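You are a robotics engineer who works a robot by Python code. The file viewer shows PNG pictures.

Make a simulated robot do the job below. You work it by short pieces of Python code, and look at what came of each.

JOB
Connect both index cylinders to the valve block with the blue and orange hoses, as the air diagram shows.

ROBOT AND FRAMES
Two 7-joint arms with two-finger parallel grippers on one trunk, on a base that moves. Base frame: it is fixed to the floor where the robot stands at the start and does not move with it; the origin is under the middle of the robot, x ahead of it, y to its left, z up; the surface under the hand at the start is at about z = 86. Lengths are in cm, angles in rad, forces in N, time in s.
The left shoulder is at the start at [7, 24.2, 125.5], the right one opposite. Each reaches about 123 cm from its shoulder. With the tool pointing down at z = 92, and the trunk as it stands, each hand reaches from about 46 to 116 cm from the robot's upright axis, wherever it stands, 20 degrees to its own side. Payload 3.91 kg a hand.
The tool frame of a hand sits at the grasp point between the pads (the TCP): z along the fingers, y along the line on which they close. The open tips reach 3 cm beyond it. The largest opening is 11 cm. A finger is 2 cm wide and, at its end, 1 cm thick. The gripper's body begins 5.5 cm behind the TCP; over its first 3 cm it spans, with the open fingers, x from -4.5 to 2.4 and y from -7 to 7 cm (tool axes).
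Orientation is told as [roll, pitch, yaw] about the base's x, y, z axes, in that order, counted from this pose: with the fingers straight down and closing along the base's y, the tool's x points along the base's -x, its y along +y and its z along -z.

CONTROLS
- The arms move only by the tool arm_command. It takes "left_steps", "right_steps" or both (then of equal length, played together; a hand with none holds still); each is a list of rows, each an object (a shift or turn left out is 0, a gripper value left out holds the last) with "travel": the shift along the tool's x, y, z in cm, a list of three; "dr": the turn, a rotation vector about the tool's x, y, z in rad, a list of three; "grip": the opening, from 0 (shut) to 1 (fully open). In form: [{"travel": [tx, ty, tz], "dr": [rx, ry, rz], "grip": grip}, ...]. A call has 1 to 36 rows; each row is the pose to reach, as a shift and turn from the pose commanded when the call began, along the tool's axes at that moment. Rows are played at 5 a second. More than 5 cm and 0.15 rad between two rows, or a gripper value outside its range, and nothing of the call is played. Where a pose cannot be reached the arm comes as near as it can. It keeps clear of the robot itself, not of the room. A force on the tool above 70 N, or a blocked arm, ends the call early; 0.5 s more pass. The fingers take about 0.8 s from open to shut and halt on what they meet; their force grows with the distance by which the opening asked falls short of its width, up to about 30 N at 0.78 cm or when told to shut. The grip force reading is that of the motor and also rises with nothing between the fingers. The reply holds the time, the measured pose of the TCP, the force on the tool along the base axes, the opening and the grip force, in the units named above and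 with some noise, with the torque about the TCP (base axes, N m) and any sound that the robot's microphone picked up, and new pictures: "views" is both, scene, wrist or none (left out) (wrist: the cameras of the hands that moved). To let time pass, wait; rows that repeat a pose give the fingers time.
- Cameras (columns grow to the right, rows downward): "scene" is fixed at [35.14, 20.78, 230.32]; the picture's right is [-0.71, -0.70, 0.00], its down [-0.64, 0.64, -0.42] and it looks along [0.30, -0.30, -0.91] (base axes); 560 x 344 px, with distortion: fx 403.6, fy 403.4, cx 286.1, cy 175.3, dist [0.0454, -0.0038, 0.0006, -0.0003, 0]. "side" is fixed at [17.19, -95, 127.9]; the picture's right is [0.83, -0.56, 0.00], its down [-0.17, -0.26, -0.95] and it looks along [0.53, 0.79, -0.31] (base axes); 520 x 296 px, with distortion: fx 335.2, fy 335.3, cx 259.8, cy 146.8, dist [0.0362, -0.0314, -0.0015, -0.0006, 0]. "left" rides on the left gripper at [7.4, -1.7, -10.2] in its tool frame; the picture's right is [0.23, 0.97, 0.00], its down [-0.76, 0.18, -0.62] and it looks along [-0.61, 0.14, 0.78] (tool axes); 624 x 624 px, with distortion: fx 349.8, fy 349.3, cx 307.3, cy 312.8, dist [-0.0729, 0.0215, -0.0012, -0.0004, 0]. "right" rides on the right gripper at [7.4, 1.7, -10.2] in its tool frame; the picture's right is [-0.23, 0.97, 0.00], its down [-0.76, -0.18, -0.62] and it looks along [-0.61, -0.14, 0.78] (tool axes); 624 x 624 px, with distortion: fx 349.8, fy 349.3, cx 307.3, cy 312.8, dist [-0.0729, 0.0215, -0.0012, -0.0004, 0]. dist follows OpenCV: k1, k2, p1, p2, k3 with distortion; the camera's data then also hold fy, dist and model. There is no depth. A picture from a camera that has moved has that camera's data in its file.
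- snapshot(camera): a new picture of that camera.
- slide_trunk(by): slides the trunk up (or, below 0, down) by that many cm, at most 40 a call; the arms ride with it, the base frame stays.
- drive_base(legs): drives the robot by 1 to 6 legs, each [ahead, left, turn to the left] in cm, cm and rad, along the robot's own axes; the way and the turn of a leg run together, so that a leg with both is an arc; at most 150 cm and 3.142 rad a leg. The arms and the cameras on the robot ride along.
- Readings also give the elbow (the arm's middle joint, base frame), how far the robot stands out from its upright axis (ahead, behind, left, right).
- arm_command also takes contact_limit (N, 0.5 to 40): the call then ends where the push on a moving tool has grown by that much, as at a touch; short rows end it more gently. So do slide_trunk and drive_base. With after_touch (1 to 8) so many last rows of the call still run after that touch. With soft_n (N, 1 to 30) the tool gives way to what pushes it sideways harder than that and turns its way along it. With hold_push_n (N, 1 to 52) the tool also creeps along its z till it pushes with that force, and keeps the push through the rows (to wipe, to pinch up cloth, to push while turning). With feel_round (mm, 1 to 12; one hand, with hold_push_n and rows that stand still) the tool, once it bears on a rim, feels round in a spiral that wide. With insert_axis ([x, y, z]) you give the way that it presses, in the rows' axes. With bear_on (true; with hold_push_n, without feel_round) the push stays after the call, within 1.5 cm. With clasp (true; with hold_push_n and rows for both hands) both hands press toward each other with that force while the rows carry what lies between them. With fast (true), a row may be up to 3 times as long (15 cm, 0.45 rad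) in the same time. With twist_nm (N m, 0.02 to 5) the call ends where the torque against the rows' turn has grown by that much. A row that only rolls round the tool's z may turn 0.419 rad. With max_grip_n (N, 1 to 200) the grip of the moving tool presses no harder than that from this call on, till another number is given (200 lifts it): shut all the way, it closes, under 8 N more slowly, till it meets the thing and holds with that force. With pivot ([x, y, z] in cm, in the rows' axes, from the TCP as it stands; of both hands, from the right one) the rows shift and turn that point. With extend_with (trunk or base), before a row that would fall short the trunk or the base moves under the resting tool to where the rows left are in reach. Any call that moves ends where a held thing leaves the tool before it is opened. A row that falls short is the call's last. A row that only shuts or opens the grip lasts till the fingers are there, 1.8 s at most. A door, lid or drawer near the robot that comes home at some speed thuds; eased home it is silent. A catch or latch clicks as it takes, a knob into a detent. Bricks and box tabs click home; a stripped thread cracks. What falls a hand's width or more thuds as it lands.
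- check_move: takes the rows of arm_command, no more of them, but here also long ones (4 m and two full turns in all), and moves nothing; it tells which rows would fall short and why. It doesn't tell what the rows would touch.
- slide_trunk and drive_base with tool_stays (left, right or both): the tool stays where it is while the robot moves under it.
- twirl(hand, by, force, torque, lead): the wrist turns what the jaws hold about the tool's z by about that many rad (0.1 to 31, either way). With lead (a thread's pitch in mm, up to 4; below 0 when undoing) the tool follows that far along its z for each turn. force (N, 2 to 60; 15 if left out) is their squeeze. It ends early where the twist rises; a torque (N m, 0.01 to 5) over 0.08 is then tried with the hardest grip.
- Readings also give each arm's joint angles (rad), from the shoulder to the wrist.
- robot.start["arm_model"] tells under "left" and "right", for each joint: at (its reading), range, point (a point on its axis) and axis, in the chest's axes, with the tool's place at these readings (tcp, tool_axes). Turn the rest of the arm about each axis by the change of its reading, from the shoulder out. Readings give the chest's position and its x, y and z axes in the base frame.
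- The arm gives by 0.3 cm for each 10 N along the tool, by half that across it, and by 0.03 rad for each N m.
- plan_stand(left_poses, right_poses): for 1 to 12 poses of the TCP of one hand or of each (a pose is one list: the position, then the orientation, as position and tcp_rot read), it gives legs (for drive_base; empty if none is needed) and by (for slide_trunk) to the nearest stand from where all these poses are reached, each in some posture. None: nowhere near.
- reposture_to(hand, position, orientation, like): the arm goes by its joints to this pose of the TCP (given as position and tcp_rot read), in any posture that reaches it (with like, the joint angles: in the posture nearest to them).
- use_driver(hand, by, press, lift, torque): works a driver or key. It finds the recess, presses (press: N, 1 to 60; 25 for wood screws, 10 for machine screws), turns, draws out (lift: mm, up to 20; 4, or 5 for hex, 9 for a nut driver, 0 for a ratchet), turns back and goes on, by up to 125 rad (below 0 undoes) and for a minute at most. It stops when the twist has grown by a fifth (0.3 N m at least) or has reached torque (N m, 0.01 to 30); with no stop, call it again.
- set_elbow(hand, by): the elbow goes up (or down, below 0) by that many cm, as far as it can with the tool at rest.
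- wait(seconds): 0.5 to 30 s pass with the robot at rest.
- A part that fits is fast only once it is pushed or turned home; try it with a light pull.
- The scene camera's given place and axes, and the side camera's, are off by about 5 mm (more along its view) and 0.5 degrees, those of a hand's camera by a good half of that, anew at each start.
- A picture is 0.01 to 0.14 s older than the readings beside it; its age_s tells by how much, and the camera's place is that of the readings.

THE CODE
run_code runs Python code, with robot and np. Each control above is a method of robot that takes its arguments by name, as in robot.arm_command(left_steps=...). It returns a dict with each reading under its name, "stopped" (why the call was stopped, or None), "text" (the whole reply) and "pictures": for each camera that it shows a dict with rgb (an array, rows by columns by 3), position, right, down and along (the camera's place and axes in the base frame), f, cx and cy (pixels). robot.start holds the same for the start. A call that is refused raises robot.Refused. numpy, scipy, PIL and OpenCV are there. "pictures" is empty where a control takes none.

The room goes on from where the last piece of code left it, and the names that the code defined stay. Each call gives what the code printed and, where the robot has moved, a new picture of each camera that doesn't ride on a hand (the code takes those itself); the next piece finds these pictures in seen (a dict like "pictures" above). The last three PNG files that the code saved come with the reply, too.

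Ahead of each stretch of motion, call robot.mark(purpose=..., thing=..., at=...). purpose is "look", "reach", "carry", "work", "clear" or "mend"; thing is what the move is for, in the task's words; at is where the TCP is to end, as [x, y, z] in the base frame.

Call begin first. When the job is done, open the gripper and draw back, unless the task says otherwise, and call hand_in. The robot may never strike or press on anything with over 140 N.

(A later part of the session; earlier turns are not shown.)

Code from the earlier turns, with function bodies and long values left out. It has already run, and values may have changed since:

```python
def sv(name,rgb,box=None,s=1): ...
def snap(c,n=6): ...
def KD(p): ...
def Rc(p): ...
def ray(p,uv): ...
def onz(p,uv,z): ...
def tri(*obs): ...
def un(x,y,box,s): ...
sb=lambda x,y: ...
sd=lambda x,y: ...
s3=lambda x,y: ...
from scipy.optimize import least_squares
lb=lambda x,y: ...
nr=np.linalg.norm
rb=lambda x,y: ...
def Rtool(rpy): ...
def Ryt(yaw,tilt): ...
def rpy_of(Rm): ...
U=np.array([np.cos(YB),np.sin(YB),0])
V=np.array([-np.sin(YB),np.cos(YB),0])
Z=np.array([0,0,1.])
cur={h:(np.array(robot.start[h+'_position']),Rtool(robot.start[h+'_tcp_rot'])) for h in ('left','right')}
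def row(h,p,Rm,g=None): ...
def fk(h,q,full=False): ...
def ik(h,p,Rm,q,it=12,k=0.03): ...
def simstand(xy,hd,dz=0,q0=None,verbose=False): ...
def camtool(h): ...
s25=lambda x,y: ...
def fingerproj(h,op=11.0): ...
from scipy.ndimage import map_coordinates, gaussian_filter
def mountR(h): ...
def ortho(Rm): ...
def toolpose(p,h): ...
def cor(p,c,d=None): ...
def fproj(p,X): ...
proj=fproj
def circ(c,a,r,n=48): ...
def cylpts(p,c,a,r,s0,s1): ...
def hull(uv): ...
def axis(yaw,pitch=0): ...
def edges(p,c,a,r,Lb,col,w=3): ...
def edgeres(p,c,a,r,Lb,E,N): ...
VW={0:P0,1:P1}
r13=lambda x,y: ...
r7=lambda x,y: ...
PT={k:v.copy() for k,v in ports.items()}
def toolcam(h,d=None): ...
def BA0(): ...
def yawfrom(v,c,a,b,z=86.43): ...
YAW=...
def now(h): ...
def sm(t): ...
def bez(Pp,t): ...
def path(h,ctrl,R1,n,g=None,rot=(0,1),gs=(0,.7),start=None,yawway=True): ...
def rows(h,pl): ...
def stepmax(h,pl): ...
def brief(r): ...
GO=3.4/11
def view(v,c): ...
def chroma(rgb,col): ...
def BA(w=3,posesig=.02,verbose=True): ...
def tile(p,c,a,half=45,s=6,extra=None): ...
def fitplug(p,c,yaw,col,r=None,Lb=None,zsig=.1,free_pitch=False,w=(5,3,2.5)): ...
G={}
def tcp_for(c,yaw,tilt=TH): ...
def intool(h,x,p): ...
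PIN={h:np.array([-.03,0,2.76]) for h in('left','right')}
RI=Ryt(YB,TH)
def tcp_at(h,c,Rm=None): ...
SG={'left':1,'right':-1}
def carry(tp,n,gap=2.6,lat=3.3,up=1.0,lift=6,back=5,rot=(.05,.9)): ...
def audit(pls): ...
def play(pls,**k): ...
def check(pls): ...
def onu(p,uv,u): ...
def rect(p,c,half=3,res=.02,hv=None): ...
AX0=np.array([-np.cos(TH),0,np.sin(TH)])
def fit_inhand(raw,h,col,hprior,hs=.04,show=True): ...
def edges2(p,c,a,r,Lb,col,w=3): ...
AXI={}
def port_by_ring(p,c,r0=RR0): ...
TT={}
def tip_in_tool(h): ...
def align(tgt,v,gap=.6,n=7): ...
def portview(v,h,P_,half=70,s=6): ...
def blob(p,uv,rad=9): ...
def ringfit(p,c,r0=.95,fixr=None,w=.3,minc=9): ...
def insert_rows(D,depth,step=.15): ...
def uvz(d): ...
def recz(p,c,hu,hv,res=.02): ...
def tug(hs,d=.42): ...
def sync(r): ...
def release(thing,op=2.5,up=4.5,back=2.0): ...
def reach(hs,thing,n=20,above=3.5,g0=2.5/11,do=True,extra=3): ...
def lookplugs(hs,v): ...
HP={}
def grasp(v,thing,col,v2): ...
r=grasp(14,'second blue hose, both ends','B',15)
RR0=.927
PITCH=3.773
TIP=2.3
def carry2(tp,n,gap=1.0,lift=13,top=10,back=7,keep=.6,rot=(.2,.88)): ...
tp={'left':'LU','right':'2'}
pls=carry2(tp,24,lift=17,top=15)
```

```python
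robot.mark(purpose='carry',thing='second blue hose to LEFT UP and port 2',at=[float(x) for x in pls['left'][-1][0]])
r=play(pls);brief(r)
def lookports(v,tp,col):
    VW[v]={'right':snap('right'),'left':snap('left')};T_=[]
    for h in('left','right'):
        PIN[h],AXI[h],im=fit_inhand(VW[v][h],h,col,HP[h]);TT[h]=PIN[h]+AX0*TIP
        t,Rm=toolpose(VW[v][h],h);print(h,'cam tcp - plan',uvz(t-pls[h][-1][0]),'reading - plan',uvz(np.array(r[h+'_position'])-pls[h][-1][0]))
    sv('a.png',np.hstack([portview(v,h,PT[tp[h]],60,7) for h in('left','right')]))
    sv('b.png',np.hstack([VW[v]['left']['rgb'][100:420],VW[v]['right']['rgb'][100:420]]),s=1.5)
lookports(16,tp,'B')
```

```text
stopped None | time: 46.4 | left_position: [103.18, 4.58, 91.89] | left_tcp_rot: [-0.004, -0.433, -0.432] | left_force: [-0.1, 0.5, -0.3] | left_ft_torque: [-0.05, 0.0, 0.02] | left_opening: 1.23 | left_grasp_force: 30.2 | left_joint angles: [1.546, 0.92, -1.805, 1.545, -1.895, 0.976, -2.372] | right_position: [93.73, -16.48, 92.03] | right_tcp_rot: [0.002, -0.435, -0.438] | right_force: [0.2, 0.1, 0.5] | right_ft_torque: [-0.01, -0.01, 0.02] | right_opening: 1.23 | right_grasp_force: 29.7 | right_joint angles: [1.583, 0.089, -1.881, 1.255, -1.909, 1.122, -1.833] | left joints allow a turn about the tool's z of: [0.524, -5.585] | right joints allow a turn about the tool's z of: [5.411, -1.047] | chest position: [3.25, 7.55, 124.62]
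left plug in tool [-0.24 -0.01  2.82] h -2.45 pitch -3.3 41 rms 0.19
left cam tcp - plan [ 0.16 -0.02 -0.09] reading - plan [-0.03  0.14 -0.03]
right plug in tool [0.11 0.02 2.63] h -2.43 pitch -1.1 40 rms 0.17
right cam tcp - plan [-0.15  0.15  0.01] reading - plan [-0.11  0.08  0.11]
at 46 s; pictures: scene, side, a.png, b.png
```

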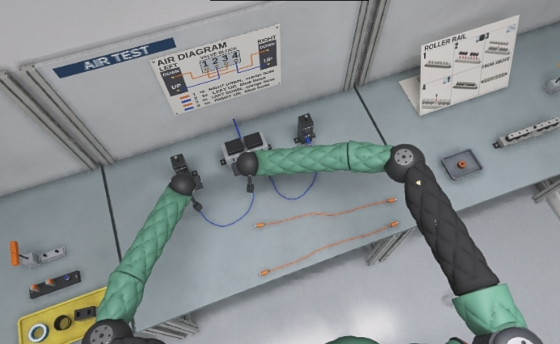

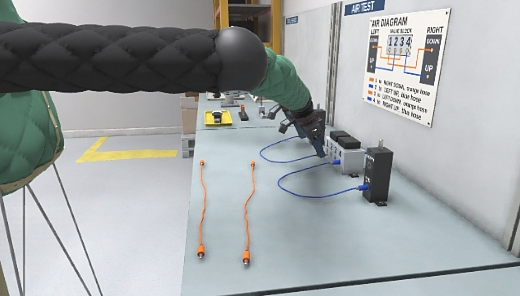

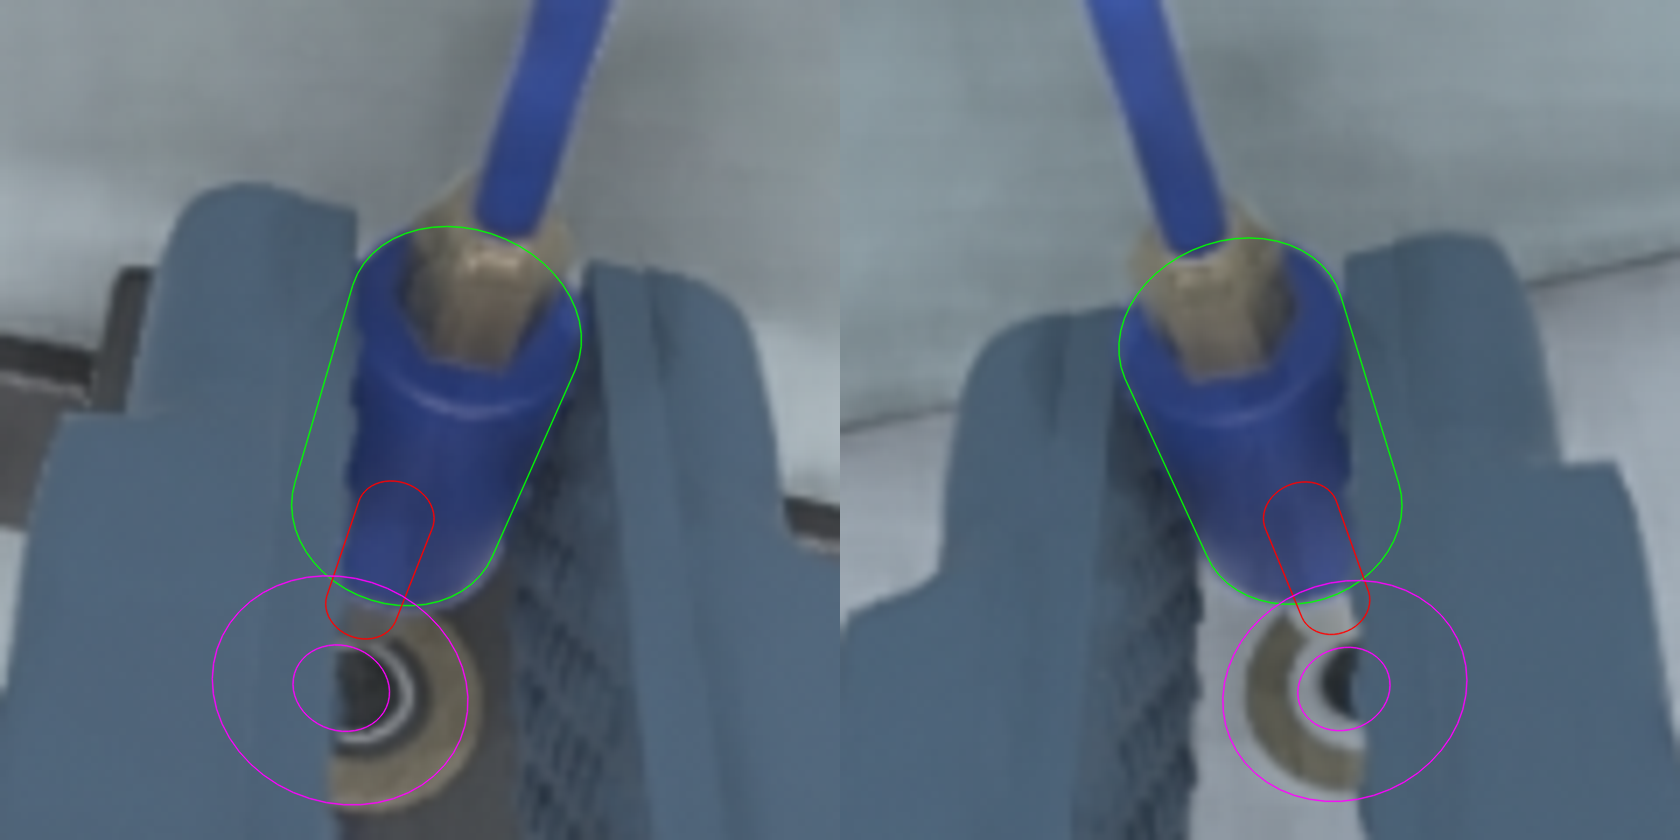

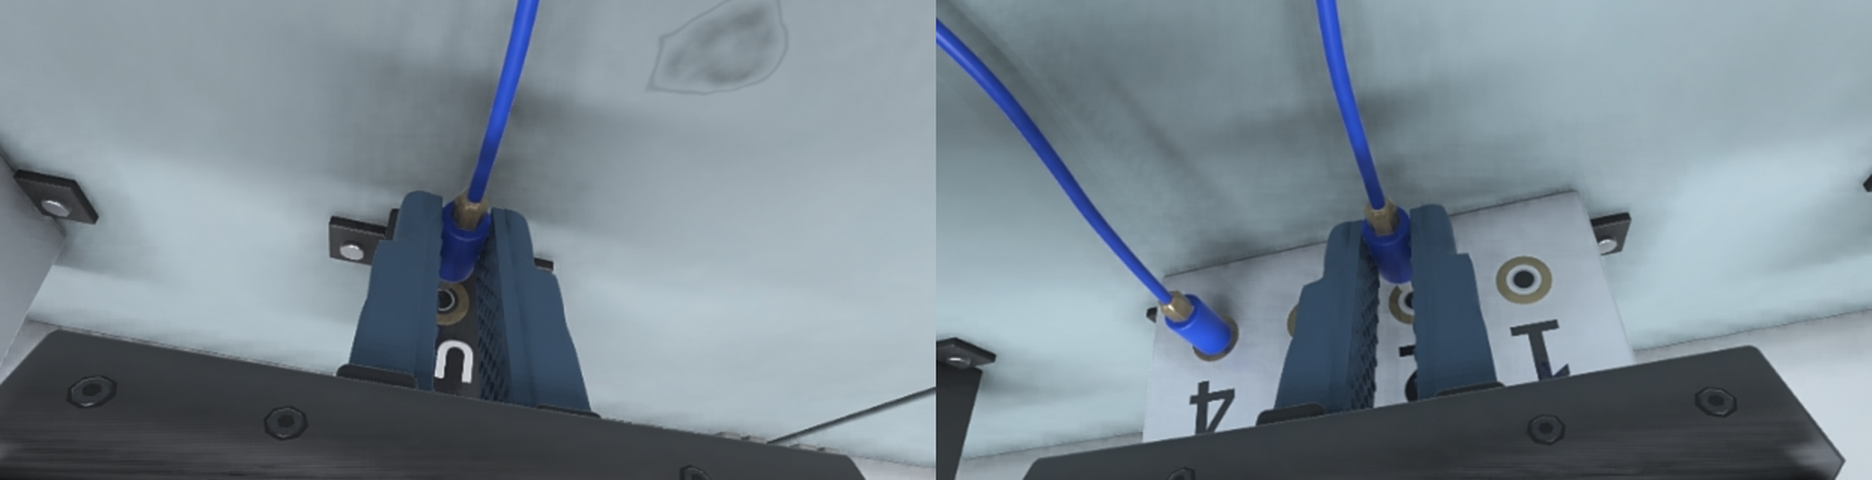

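```python
# screws relative to the right cylinder's port, from the seated picture (true depth known there)
p=view(11,'right');t,Rm=toolpose(VW[11]['right'],'right');face=t+Rm@(np.array([.1,.03,2.64])+AX0*1.07)
p7=view(7,'right');f7=ringfit(p7,PT['RU'],r0=RR0,fixr=RR0,w=.25)
ZS=-2.93 # screw heads below the lower ports
def screws_rel(p,port,uvs):
    return [uvz(onz(p,blob(p,uv,12)[0],port[2]+ZS)-port) for uv in uvs]
g=[proj(p,face+np.array(d[0]*U+d[1]*V+ZS*Z))[0] for d in((2.5,3.5),(3.3,15.4))];print(g)
sv('c.png',p['rgb'][150:330,200:624],s=4)
def solve(p,obs,prior=None,sig=.3):
    f=lambda d:np.r_[np.concatenate([(proj(p,X+d)[0]-uv)/s for X,uv,s in obs]),d/sig]
    s=least_squares(f,np.zeros(3));sd_=np.sqrt(np.diag(np.linalg.inv(s.jac.T@s.jac)))
    print('  shift',uvz(s.x),'sd',sd_,'res',s.fun[:-3]);return s.x
def ringobs(p,n,full=False,off=0):
    f=ringfit(p,PT[n]+off,r0=RR0,fixr=None if full else RR0,w=.25)
    if f is None: print('  no ring',n);return []
    print('  ring',n,uvz(f[0]-PT[n]),np.array(f[1:]));return [(PT[n],proj(p,f[0])[0],.15 if full else .3)]
p=view(16,'right')
obs=ringobs(p,'1',True,.15*V)+ringobs(p,'2',False,.15*V)+ringobs(p,'4',False,.15*V)
dR=solve(p,obs)
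p=view(16,'left');obsL=ringobs(p,'LU',False,.1*V)
```

```text
[array([374.9 , 243.17]), array([589.79, 209.82])]
  no ring 1
  no ring 2
  no ring 4
Traceback (most recent call last):
  File "code36", line 20, in <module>
    dR=solve(p,obs)
  File "code36", line 12, in solve
    s=least_squares(f,np.zeros(3));sd_=np.sqrt(np.diag(np.linalg.inv(s.jac.T@s.jac)))
  File "code36", line 11, in <lambda>
    f=lambda d:np.r_[np.concatenate([(proj(p,X+d)[0]-uv)/s for X,uv,s in obs]),d/sig]
                     ~~~~~~~~~~~~~~^^^^^^^^^^^^^^^^^^^^^^^^^^^^^^^^^^^^^^^^^^^
ValueError: need at least one array to concatenate
at 46 s; pictures: c.png
```

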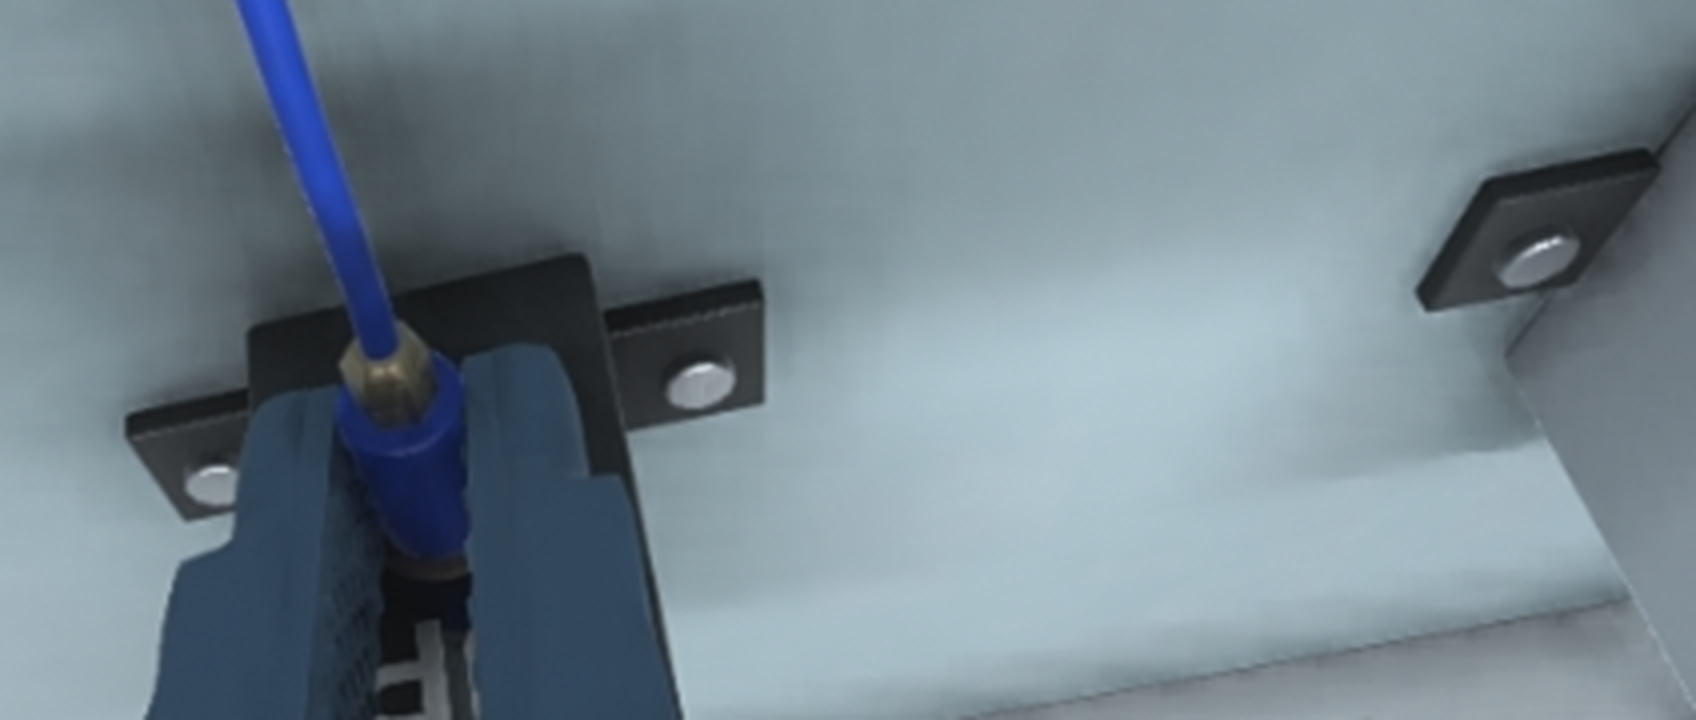

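```python
def ringfit(p,c,r0=.95,fixr=None,w=.3,minc=9):
    rgb=np.asarray(p['rgb'],float);ch=rgb[...,0]-rgb[...,2];lum=rgb.mean(2)
    x=np.array([0,0,r0]);
    for ww in (w,.15,.12):
        E=[];t=np.arange(-ww,ww,.005)
        for a in np.linspace(0,2*np.pi,72,endpoint=False):
            d=np.array([np.cos(a),np.sin(a)]);q=x[:2]+np.outer(x[2]+t,d)
            uv=proj(p,c+np.outer(q[:,0],V)+np.outer(q[:,1],Z))
            v=map_coordinates(ch,[uv[:,1],uv[:,0]],order=1);l=map_coordinates(lum,[uv[-1:,1],uv[-1:,0]],order=1)[0]
            i0=np.argmax(v[:len(t)*2//3]);hi=v[i0];lo=v[-1]
            if hi<3 or hi-lo<minc or lo/l<-.27 or lo>10 or hi>60: continue
            k=i0+np.argmax(v[i0:]<(hi+lo)/2);E.append(q[k])
        E=np.array(E)
        if len(E)<6: return None
        s=least_squares(lambda x:np.r_[(nr(E-x[:2],axis=1)-x[2])/.01,0 if fixr is None else (x[2]-fixr)/.001],x,loss='soft_l1');x=s.x
    return c+x[0]*V+x[1]*Z,x[2],len(E),np.std(s.fun[:-1])*.01
p=view(11,'right')
SR=screws_rel(p,face,[un(700,384,(200,150),4),un(1540,261,(200,150),4)]);print('screws rel RU',SR)
p=view(16,'right')
obs=ringobs(p,'1',True,.15*V)+ringobs(p,'2',False,.15*V)+ringobs(p,'4',False,.15*V)
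dR=solve(p,obs)
p=view(16,'left');obsL=ringobs(p,'LU',False,.1*V)
for sr,uv in zip(SR,[(351/1.5,251/1.5+100),(54/1.5,208/1.5+100)]):
    b=blob(p,uv,13);print(b);obsL.append((PT['LU']+sr[0]*U-sr[1]*V+sr[2]*Z,b[0],.5))
dL=solve(p,obsL)
PN={'left':PT['LU']+dL,'right':PT['2']+dR};D={}
for h in PN:
    cur[h]=toolpose(VW[16][h],h);t,Rm=cur[h];D[h]=PN[h]-(t+Rm@TT[h]);print(h,'port-tip',uvz(D[h]))
sv('a.png',np.hstack([portview(16,h,PN[h],45,9) for h in('left','right')]))
```

```text
screws rel RU [array([ 2.76,  3.5 , -2.93]), array([ 3.69, 15.28, -2.93])]
  ring 1 [-0.    0.2  -0.03] [ 0.93 72.    0.  ]
  ring 2 [-0.    0.18 -0.03] [ 0.93 24.    0.  ]
  ring 4 [ 0.    0.18 -0.  ] [0.93 8.   0.01]
  shift [-0.03  0.19 -0.01] sd [0.02 0.01 0.02] res [-0.1   0.59  0.58 -0.09 -0.45 -1.2 ]
  ring LU [0.   0.11 0.02] [ 0.93 28.    0.  ]
(array([233.99, 267.73]), np.float64(119.96))
(array([ 36.95, 238.41]), np.float64(131.64))
  shift [ 0.1   0.12 -0.04] sd [0.03 0.02 0.02] res [-0.16 -0.34  0.58  0.39 -0.3   0.27]
left port-tip [0.99 0.16 0.07]
right port-tip [ 1.19  0.02 -0.03]
at 46 s; pictures: a.png
```

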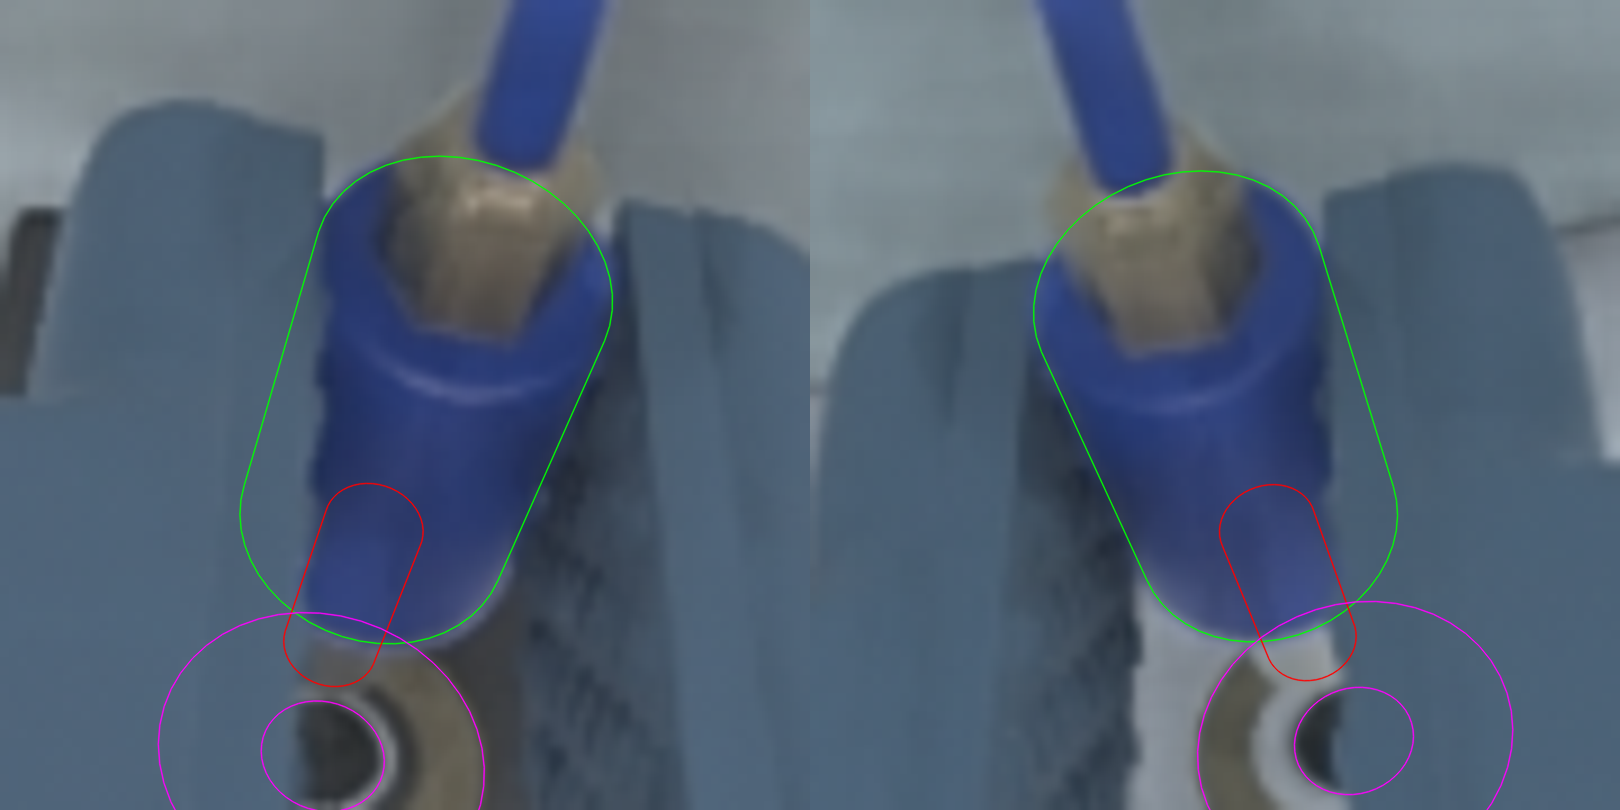

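```python
D['left']=D['left']-.03*V-.03*Z
def plug_in(thing,v):
    n=8;pls={};s0=dict(cur)
    for h in D:
        p0,Rm=cur[h];lat=D[h]-(D[h]@U)*U;g=D[h]@U
        us=[g*.35,g*.65,g*.85,g,g+.15,g+.3,g+.45,g+.58]
        pls[h]=[(p0+lat*min(1,(i+1)/2)+U*u_,Rm,None) for i,u_ in enumerate(us)]
    robot.mark(purpose='work',thing=thing,at=[float(x) for x in pls['left'][-1][0]+U])
    r=play(pls,contact_limit=6);brief(r)
    F={h:uvz(r[h+'_force']) for h in D};print('forces',F)
    if r['stopped'] or min(F[h][0] for h in F)<-3.5:
        VW[v]={'right':snap('right'),'left':snap('left')};return r,False
    pls={}
    for h in D:
        p0,Rm=cur[h];pls[h]=[(p0+U*1.1*i/8,Rm,None) for i in range(1,9)]
    r=play(pls,contact_limit=22);brief(r);print('forces',{h:uvz(r[h+'_force']) for h in D})
    VW[v]={'right':snap('right'),'left':snap('left')}
    return r,True
r,ok=plug_in('second blue hose plugs into LEFT UP and port 2',17)
for h in PN: print(h,'tcp',uvz(r[h+'_position']),uvz(toolpose(VW[17][h],h)[0]))
sv('a.png',np.hstack([portview(17,h,PN[h],60,7) for h in('left','right')]))
```

```text
stopped stopped in row 8 (right hand): the force on the tool changed by as much as was asked; the commanded pose now lies on the row's line, as far along as the tool got | time: 48.8 | left_position: [104.5, 3.95, 91.89] | left_tcp_rot: [-0.004, -0.43, -0.431] | left_force: [-0.7, 0.8, -1.6] | left_ft_torque: [0.01, 0.09, 0.01] | left_opening: 1.23 | left_grasp_force: 29.8 | left_joint angles: [1.541, 0.899, -1.798, 1.501, -1.874, 0.976, -2.402] | right_position: [95.27, -17.13, 92.01] | right_tcp_rot: [0.004, -0.438, -0.436] | right_force: [1.0, 2.6, 3.1] | right_ft_torque: [0.0, -0.09, 0.11] | right_opening: 1.23 | right_grasp_force: 30.3 | right_joint angles: [1.574, 0.073, -1.874, 1.201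, -1.897, 1.11, -1.874] | left joints allow a turn about the tool's z of: [0.524, -5.585] | right joints allow a turn about the tool's z of: [5.411, -1.047] | chest position: [3.26, 7.58, 124.62] | stopped in row 8 (right hand): the force on the tool changed by as much as was asked; the commanded pose now lies on the row's line, as far along as the tool got
forces {'left': array([-0.97,  0.43, -1.6 ]), 'right': array([-0.19,  2.78,  3.1 ])}
left tcp [93.04 47.74 91.89] [93.1  47.69 91.92]
right tcp [93.58 24.74 92.01] [93.61 24.69 91.92]
at 49 s; pictures: scene, side, a.png
```

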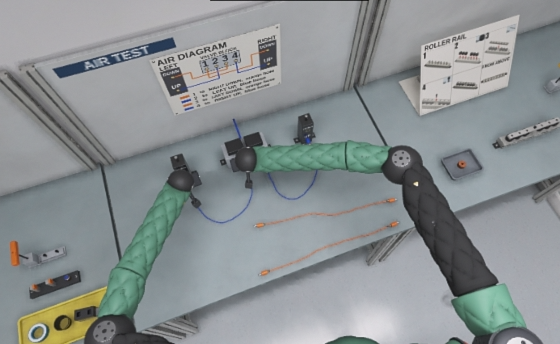

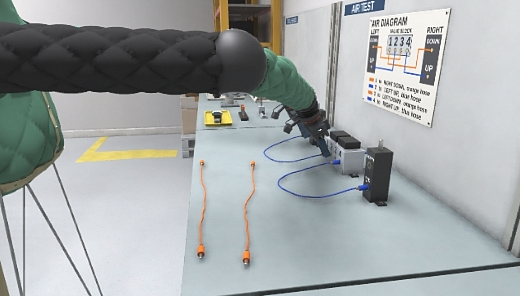

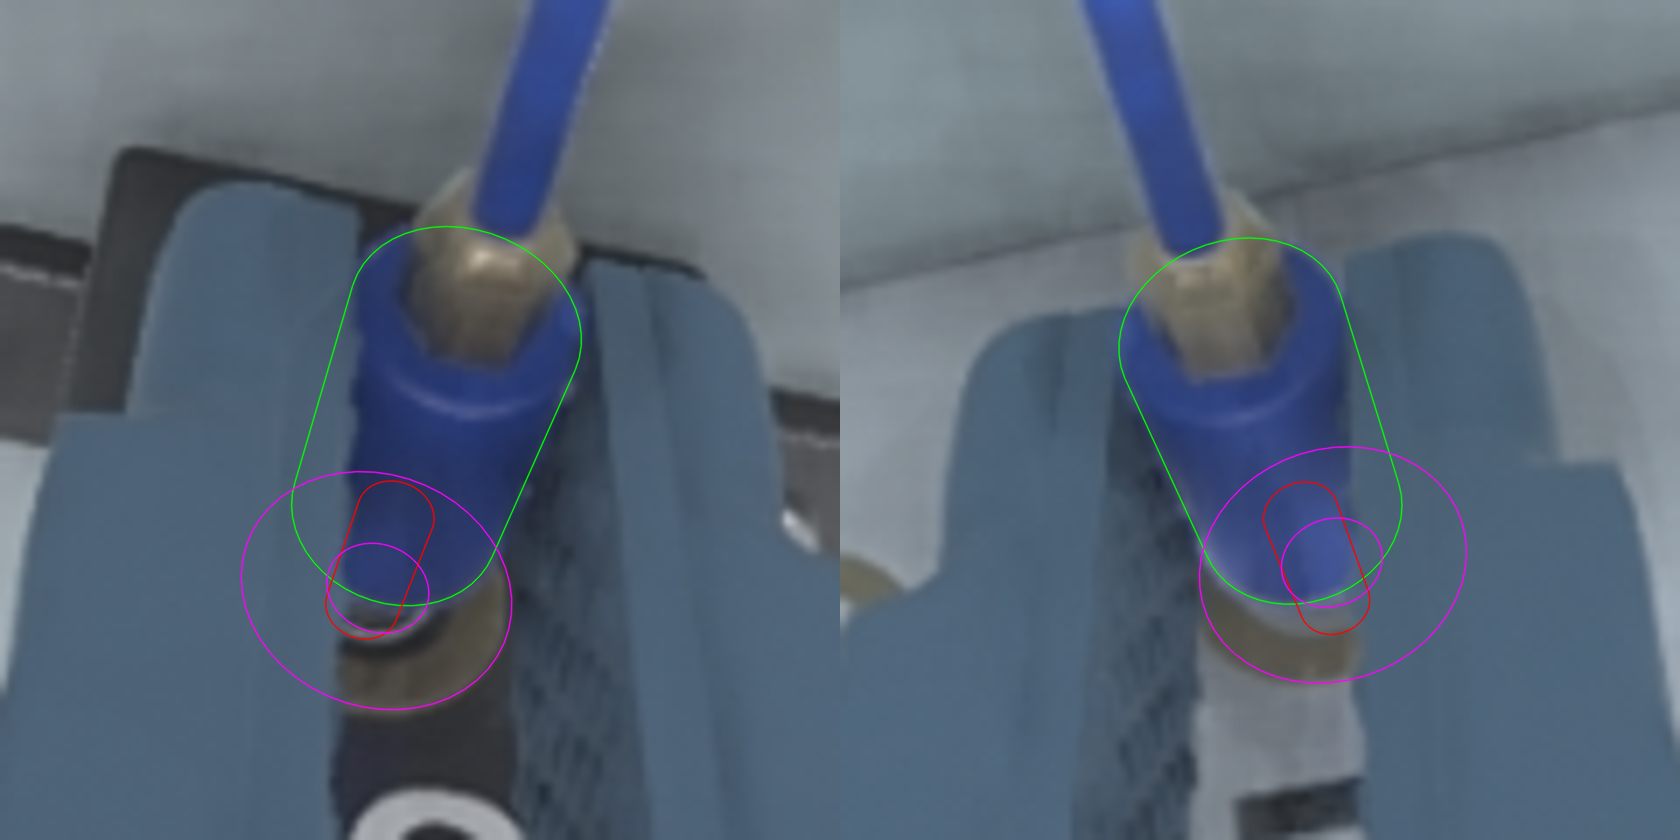

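```python
def home(r,thing,v,over=.32):
    pls={}
    for h in('left','right'):
        p0,Rm=cur[h]=toolpose(VW[v-1][h],h);F=uvz(r[h+'_force'])
        here=.6*np.array(r[h+'_position'])+.4*p0
        left_=(PT[tp[h]]@U*.5+PN[h]@U*.5)-(here+RI@(PIN[h]+AX0*1.07))@U
        lat=np.clip(F[1]*.02,-.1,.1)*V+np.clip(F[2]*.022,-.1,.1)*Z
        print(h,'to go %.2f'%left_,uvz(lat))
        pls[h]=[(p0+lat+U*(left_+over)*i/8,Rm,None) for i in range(1,9)]
    robot.mark(purpose='work',thing=thing,at=[float(x) for x in pls['left'][-1][0]])
    r=play(pls,contact_limit=22);brief(r);print('forces',{h:uvz(r[h+'_force']) for h in D})
    VW[v]={'right':snap('right'),'left':snap('left')}
    for h in PN: print(h,'tcp',uvz(r[h+'_position']),uvz(toolpose(VW[v][h],h)[0]))
    sv('a.png',np.hstack([portview(v,h,PN[h],60,7) for h in('left','right')]))
    return r
r=home(r,'second blue hose plugs into LEFT UP and port 2',18)
```

```text
left to go 0.86 [-0.    0.01 -0.04]
right to go 0.71 [0.   0.06 0.07]
stopped None | time: 50.9 | left_position: [105.33, 3.67, 91.82] | left_tcp_rot: [0.0, -0.425, -0.433] | left_force: [-9.7, 2.6, -1.9] | left_ft_torque: [0.09, 0.28, -0.05] | left_opening: 1.23 | left_grasp_force: 29.8 | left_joint angles: [1.538, 0.88, -1.792, 1.466, -1.859, 0.976, -2.426] | right_position: [95.9, -17.43, 91.95] | right_tcp_rot: [0.0, -0.431, -0.437] | right_force: [-11.2, 3.2, 2.2] | right_ft_torque: [0.08, 0.2, 0.02] | right_opening: 1.23 | right_grasp_force: 30.1 | right_joint angles: [1.567, 0.061, -1.869, 1.162, -1.88, 1.114, -1.904] | left joints allow a turn about the tool's z of: [0.524, -5.585] | right joints allow a turn about the tool's z of: [5.411, -1.047] | chest position: [2.97, 7.81, 124.55] | heard: snap, snap
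forces {'left': array([-9.89, -1.74, -1.9 ]), 'right': array([-11.5 ,  -1.83,   2.2 ])}
left tcp [93.91 47.84 91.82] [93.93 47.69 91.91]
right tcp [94.28 24.73 91.95] [94.25 24.84 91.93]
at 51 s; pictures: scene, side, a.png
```

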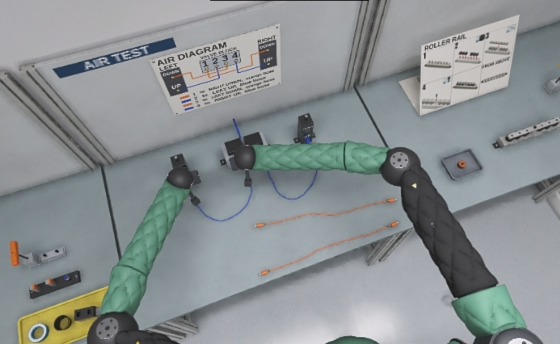

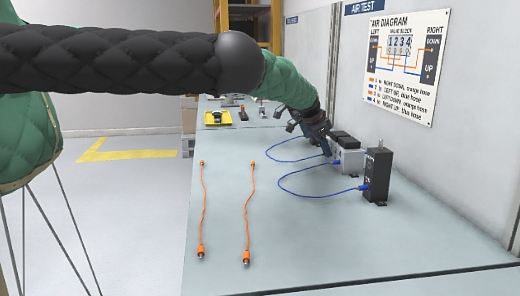

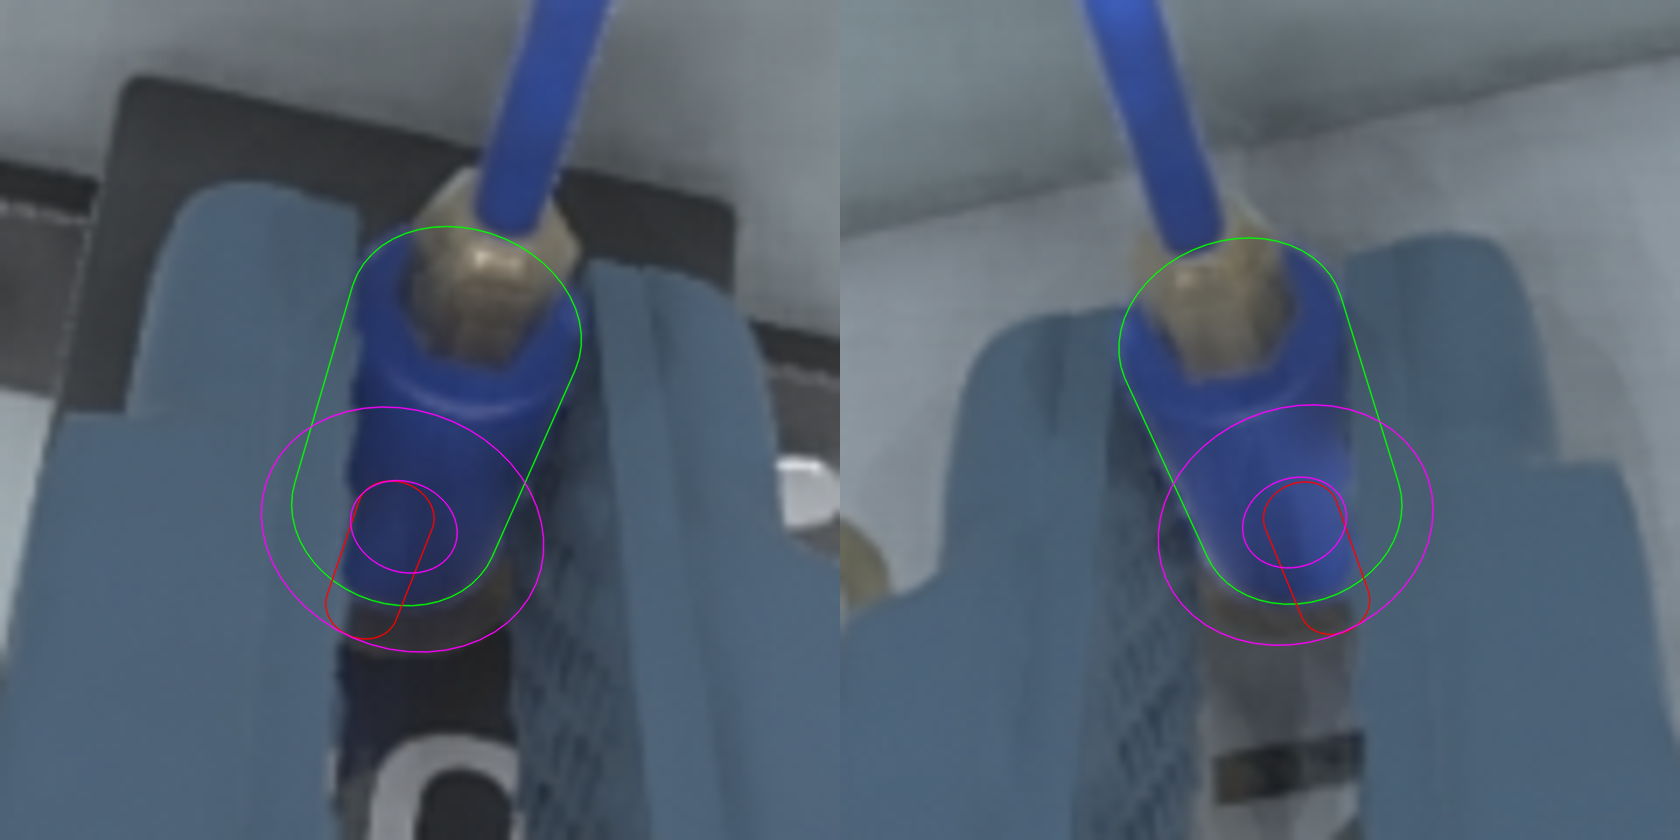

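```python
def test_and_release(r,thing,v):
    pls={}
    for h in('left','right'):
        p0,Rm=now(h);F=uvz(r[h+'_force'])[0];d=min(.8,(6-F)*.04)
        pls[h]=[(p0-U*d*s,Rm,None) for s in(.55,1,1,1)]
    robot.mark(purpose='work',thing=thing+', light pull to test',at=[float(x) for x in pls['left'][-1][0]])
    r2=play(pls);brief(r2)
    F={h:uvz(r2[h+'_mean force']) for h in pls};print('pull',F,{h:uvz(np.array(r2[h+'_position'])-r[h+'_position']) for h in pls})
    if min(F[h][0] for h in F)<2.5: return r2,False
    sync(r2);r3=release(thing);sync(r3)
    VW[v]={'right':snap('right',4),'left':snap('left',4)}
    sv('a.png',np.hstack([VW[v]['left']['rgb'][:400],VW[v]['right']['rgb'][:400]]),s=1.5)
    return r3,True
r,ok=test_and_release(r,'second blue hose in LEFT UP and port 2',19)
if ok:
    pls=reach('O1','orange hose',n=21,extra=1);audit(pls);check(pls)
```

```text
stopped None | time: 51.7 | left_position: [105.3, 3.67, 91.77] | left_tcp_rot: [0.001, -0.44, -0.432] | left_force: [5.3, -2.2, -1.6] | left_mean force: [4.09, -1.15, -0.2] | left_ft_torque: [-0.02, -0.07, 0.02] | left_opening: 1.23 | left_grasp_force: 30.1 | left_joint angles: [1.539, 0.892, -1.794, 1.491, -1.885, 0.969, -2.4] | right_position: [95.85, -17.43, 91.91] | right_tcp_rot: [0.006, -0.443, -0.436] | right_force: [8.8, -0.6, 1.7] | right_mean force: [8.13, -0.48, 1.95] | right_ft_torque: [0.02, -0.28, 0.09] | right_opening: 1.23 | right_grasp_force: 30.1 | right_joint angles: [1.574, 0.072, -1.874, 1.192, -1.901, 1.107, -1.878] | left joints allow a turn about the tool's z of: [0.524, -5.585] | right joints allow a turn about the tool's z of: [5.411, -1.047] | chest position: [3.52, 7.59, 124.59]
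pull {'left': array([ 4.19,  0.69, -0.2 ]), 'right': array([7.57, 3.  , 1.95])} {'left': array([-0.03, -0.01, -0.05]), 'right': array([-0.05, -0.02, -0.04])}
stopped None | time: 53.6 | left_position: [103.14, 4.71, 96.49] | left_tcp_rot: [0.001, -0.44, -0.432] | left_force: [-0.3, 0.8, 0.3] | left_ft_torque: [-0.01, 0.0, 0.03] | left_opening: 2.51 | left_grasp_force: 0.1 | left_joint angles: [1.583, 0.937, -1.773, 1.567, -1.874, 1.03, -2.389] | right_position: [93.71, -16.28, 96.7] | right_tcp_rot: [-0.003, -0.43, -0.434] | right_force: [0.3, -0.2, 0.0] | right_ft_torque: [-0.03, 0.03, 0.03] | right_opening: 2.53 | right_grasp_force: 0.0 | right_joint angles: [1.627, 0.098, -1.854, 1.272, -1.869, 1.164, -1.854] | left joints allow a turn about the tool's z of: [0.524, -5.585] | right joints allow a turn about the tool's z of: [5.411, -1.047] | chest position: [3.22, 7.71, 124.59]
0 L [92.48 47.84 94.19] R [92.32 24.69 94.35] sep 23.2 umax 92.8 93.1 gap 9.1 zmin 99.8
1 L [91.79 47.79 94.36] R [91.58 24.29 94.52] sep 23.5 umax 92.2 92.5 gap 9.3 zmin 100.0
2 L [90.9  47.62 94.56] R [90.56 23.45 94.72] sep 24.2 umax 91.7 91.9 gap 9.2 zmin 100.2
3 L [89.79 47.22 94.77] R [89.26 22.11 94.92] sep 25.1 umax 91.0 91.1 gap 9.3 zmin 100.4
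4 L [88.49 46.56 94.97] R [87.66 20.19 95.12] sep 26.4 umax 90.2 90.1 gap 9.7 zmin 100.6
5 L [86.99 45.59 95.16] R [85.76 17.65 95.3 ] sep 28.0 umax 89.3 88.8 gap 10.4 zmin 100.8
6 L [85.34 44.32 95.31] R [83.61 14.52 95.45] sep 29.8 umax 88.2 87.3 gap 10.3 zmin 101.0
7 L [83.57 42.78 95.41] R [81.24 10.88 95.54] sep 32.0 umax 87.0 85.6 gap 10.0 zmin 101.1
8 L [81.73 41.02 95.44] R [78.73  6.83 95.56] sep 34.3 umax 85.7 83.7 gap 10.0 zmin 101.1
9 L [79.87 39.11 95.39] R [76.15  2.54 95.49] sep 36.8 umax 84.4 81.7 gap 10.3 zmin 101.1
10 L [78.05 37.14 95.25] R [73.61 -1.82 95.33] sep 39.2 umax 83.1 79.7 gap 10.9 zmin 100.9
11 L [76.33 35.19 95.  ] R [71.17 -6.07 95.08] sep 41.6 umax 81.8 77.6 gap 11.8 zmin 100.7
12 L [74.75 33.35 94.65] R [ 68.93 -10.03  94.72] sep 43.8 umax 80.6 75.7 gap 13.0 zmin 100.3
13 L [73.37 31.7  94.21] R [ 66.96 -13.55  94.27] sep 45.7 umax 79.6 73.9 gap 14.2 zmin 99.9
14 L [72.21 30.29 93.69] R [ 65.29 -16.53  93.73] sep 47.3 umax 78.7 72.3 gap 15.5 zmin 99.4
15 L [71.28 29.16 93.1 ] R [ 63.97 -18.89  93.13] sep 48.6 umax 77.9 71.0 gap 16.7 zmin 98.8
16 L [70.59 28.33 92.47] R [ 62.98 -20.64  92.5 ] sep 49.5 umax 77.4 70.0 gap 17.8 zmin 98.1
17 L [70.1  27.77 91.83] R [ 62.31 -21.8   91.86] sep 50.2 umax 77.0 69.8 gap 18.2 zmin 97.5
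18 L [69.81 27.44 91.22] R [ 61.9  -22.47  91.25] sep 50.5 umax 76.8 69.8 gap 18.4 zmin 96.9
19 L [69.69 27.29 90.67] R [ 61.73 -22.77  90.7 ] sep 50.7 umax 76.6 69.7 gap 18.6 zmin 96.4
20 L [69.66 27.26 90.24] R [ 61.69 -22.84  90.26] sep 50.7 umax 76.6 69.7 gap 18.6 zmin 95.9
(np.float64(2.708580876344409), np.float64(0.09957485124899727)) (np.float64(4.936138497795878), np.float64(0.12298448543611024))
every row is in reach
at 54 s; pictures: scene, side, a.png
```

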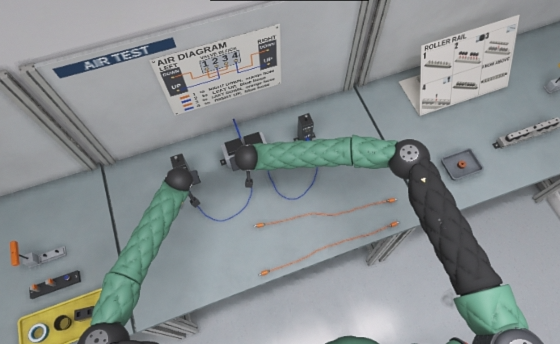

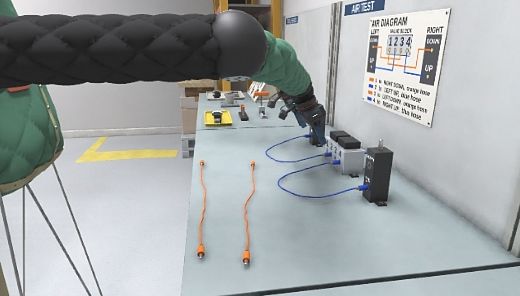

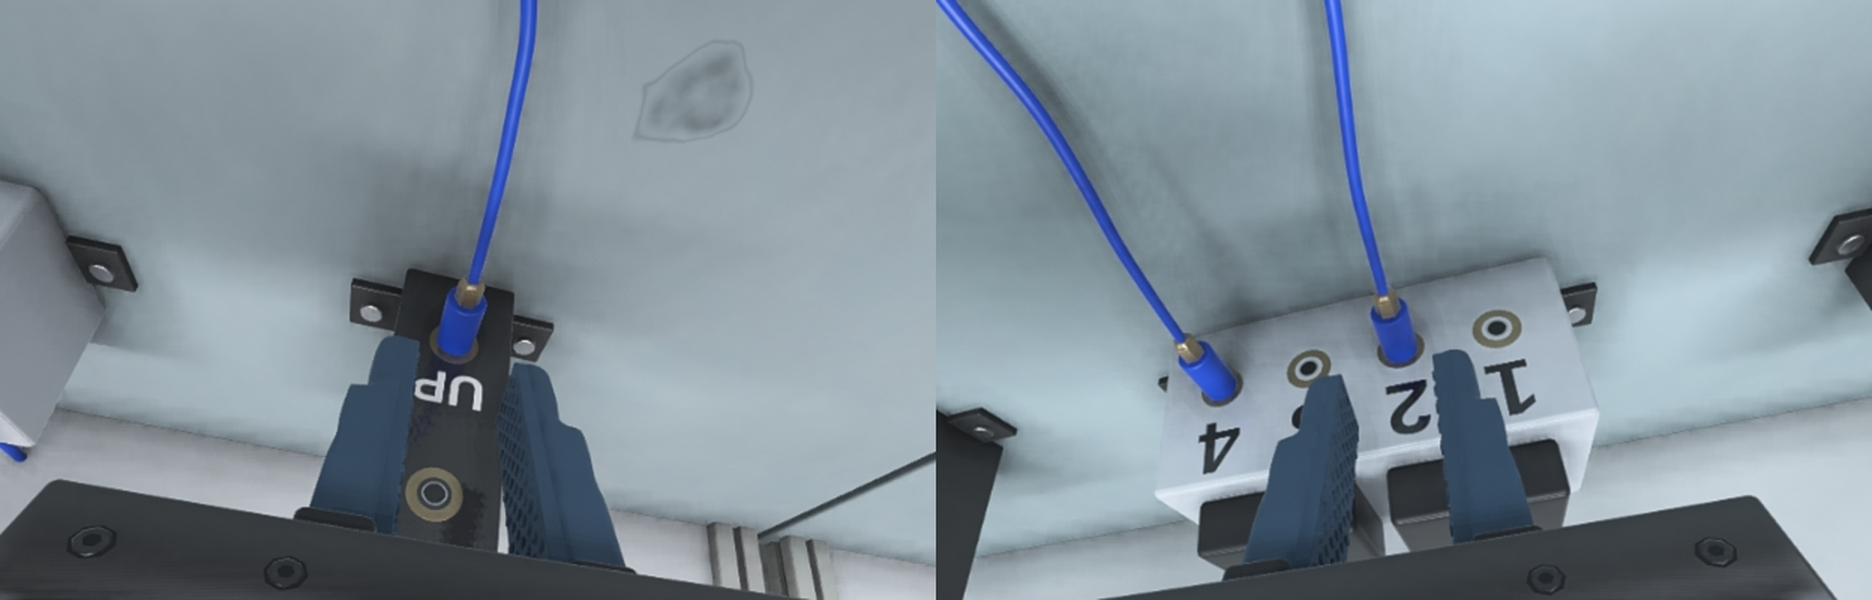

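```python
for v,h,lo,up,uvs in((19,'left','LU','LD',[(371/1.5,312/1.5),(100/1.5,271/1.5)]),(13,'right','RU','RD',[((1483-936)/1.5,319/1.5),((1746-936)/1.5,281/1.5)])):
    p=view(v,h);obs=ringobs(p,lo,False,0)
    for sr,uv in zip(SR,uvs):
        obs.append((PT[lo]+sr[0]*U-SG[h]*sr[1]*V+sr[2]*Z,blob(p,uv,10)[0],.5))
    d=solve(p,obs);f=ringfit(p,PT[up]+d,r0=RR0,w=.3);print(up,'above lower',uvz(f[0]-PT[lo]-d),f[1:],'abs',uvz(f[0]))
sync(r);pls=reach('O1','orange hose',n=23,extra=1)
robot.mark(purpose='reach',thing='orange hose, both ends',at=[float(x) for x in pls['left'][-1][0]])
r=play(pls);brief(r)
lookplugs('O1',20)
```

```text
ring LU [-0.    0.21  0.1 ] [ 0.95 22.    0.01]
  shift [ 0.09  0.22 -0.  ] sd [0.04 0.02 0.04] res [ 0.09 -0.81 -0.07  1.46 -0.17  0.09]
LD above lower [-0.   -0.03  6.3 ] (np.float64(0.9514746478539915), 66, np.float64(0.005893072392382178)) abs [96.44 47.83 95.78]
  ring RU [-0.   -0.01 -0.07] [ 0.93 20.    0.01]
  shift [ 0.   -0.01 -0.1 ] sd [0.04 0.02 0.04] res [-0.19 -1.52 -0.1   1.57  0.46  1.41]
RD above lower [-0.    0.03  6.23] (np.float64(0.9440464872630027), 53, np.float64(0.005524202796743804)) abs [96.32 -2.15 95.62]
stopped None | time: 59.4 | left_position: [73.76, -5.71, 92.7] | left_tcp_rot: [0.009, -0.433, 0.972] | left_force: [0.1, 0.7, 0.2] | left_ft_torque: [0.01, 0.0, -0.03] | left_opening: 3.44 | left_grasp_force: 0.1 | left_joint angles: [1.489, 0.696, -1.749, 1.943, -1.908, 1.77, -0.461] | right_position: [46.73, -46.02, 92.17] | right_tcp_rot: [-0.001, -0.43, -2.171] | right_force: [-0.1, -0.1, 0.4] | right_ft_torque: [0.02, 0.01, 0.02] | right_opening: 3.33 | right_grasp_force: 0.1 | right_joint angles: [1.658, 0.894, -1.981, 2.089, -1.791, 1.665, -0.195] | left joints allow a turn about the tool's z of: [2.618,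 -3.491] | right joints allow a turn about the tool's z of: [3.142, -2.793] | chest position: [2.73, 7.29, 124.85]
left [74.55 -5.06 86.69] 55.842495911134534 was [74.57 -4.85 86.69] 55.813109388453576 58 rms 0.08 tcp z 92.55139805069956 92.7
right [ 46.08 -46.75  86.83] -123.8868822992839 was [ 46.1  -46.98  86.69] -124.37932027738486 58 rms 0.16 tcp z 92.22238542618132 92.17
at 59 s; pictures: scene, side, a.png
```

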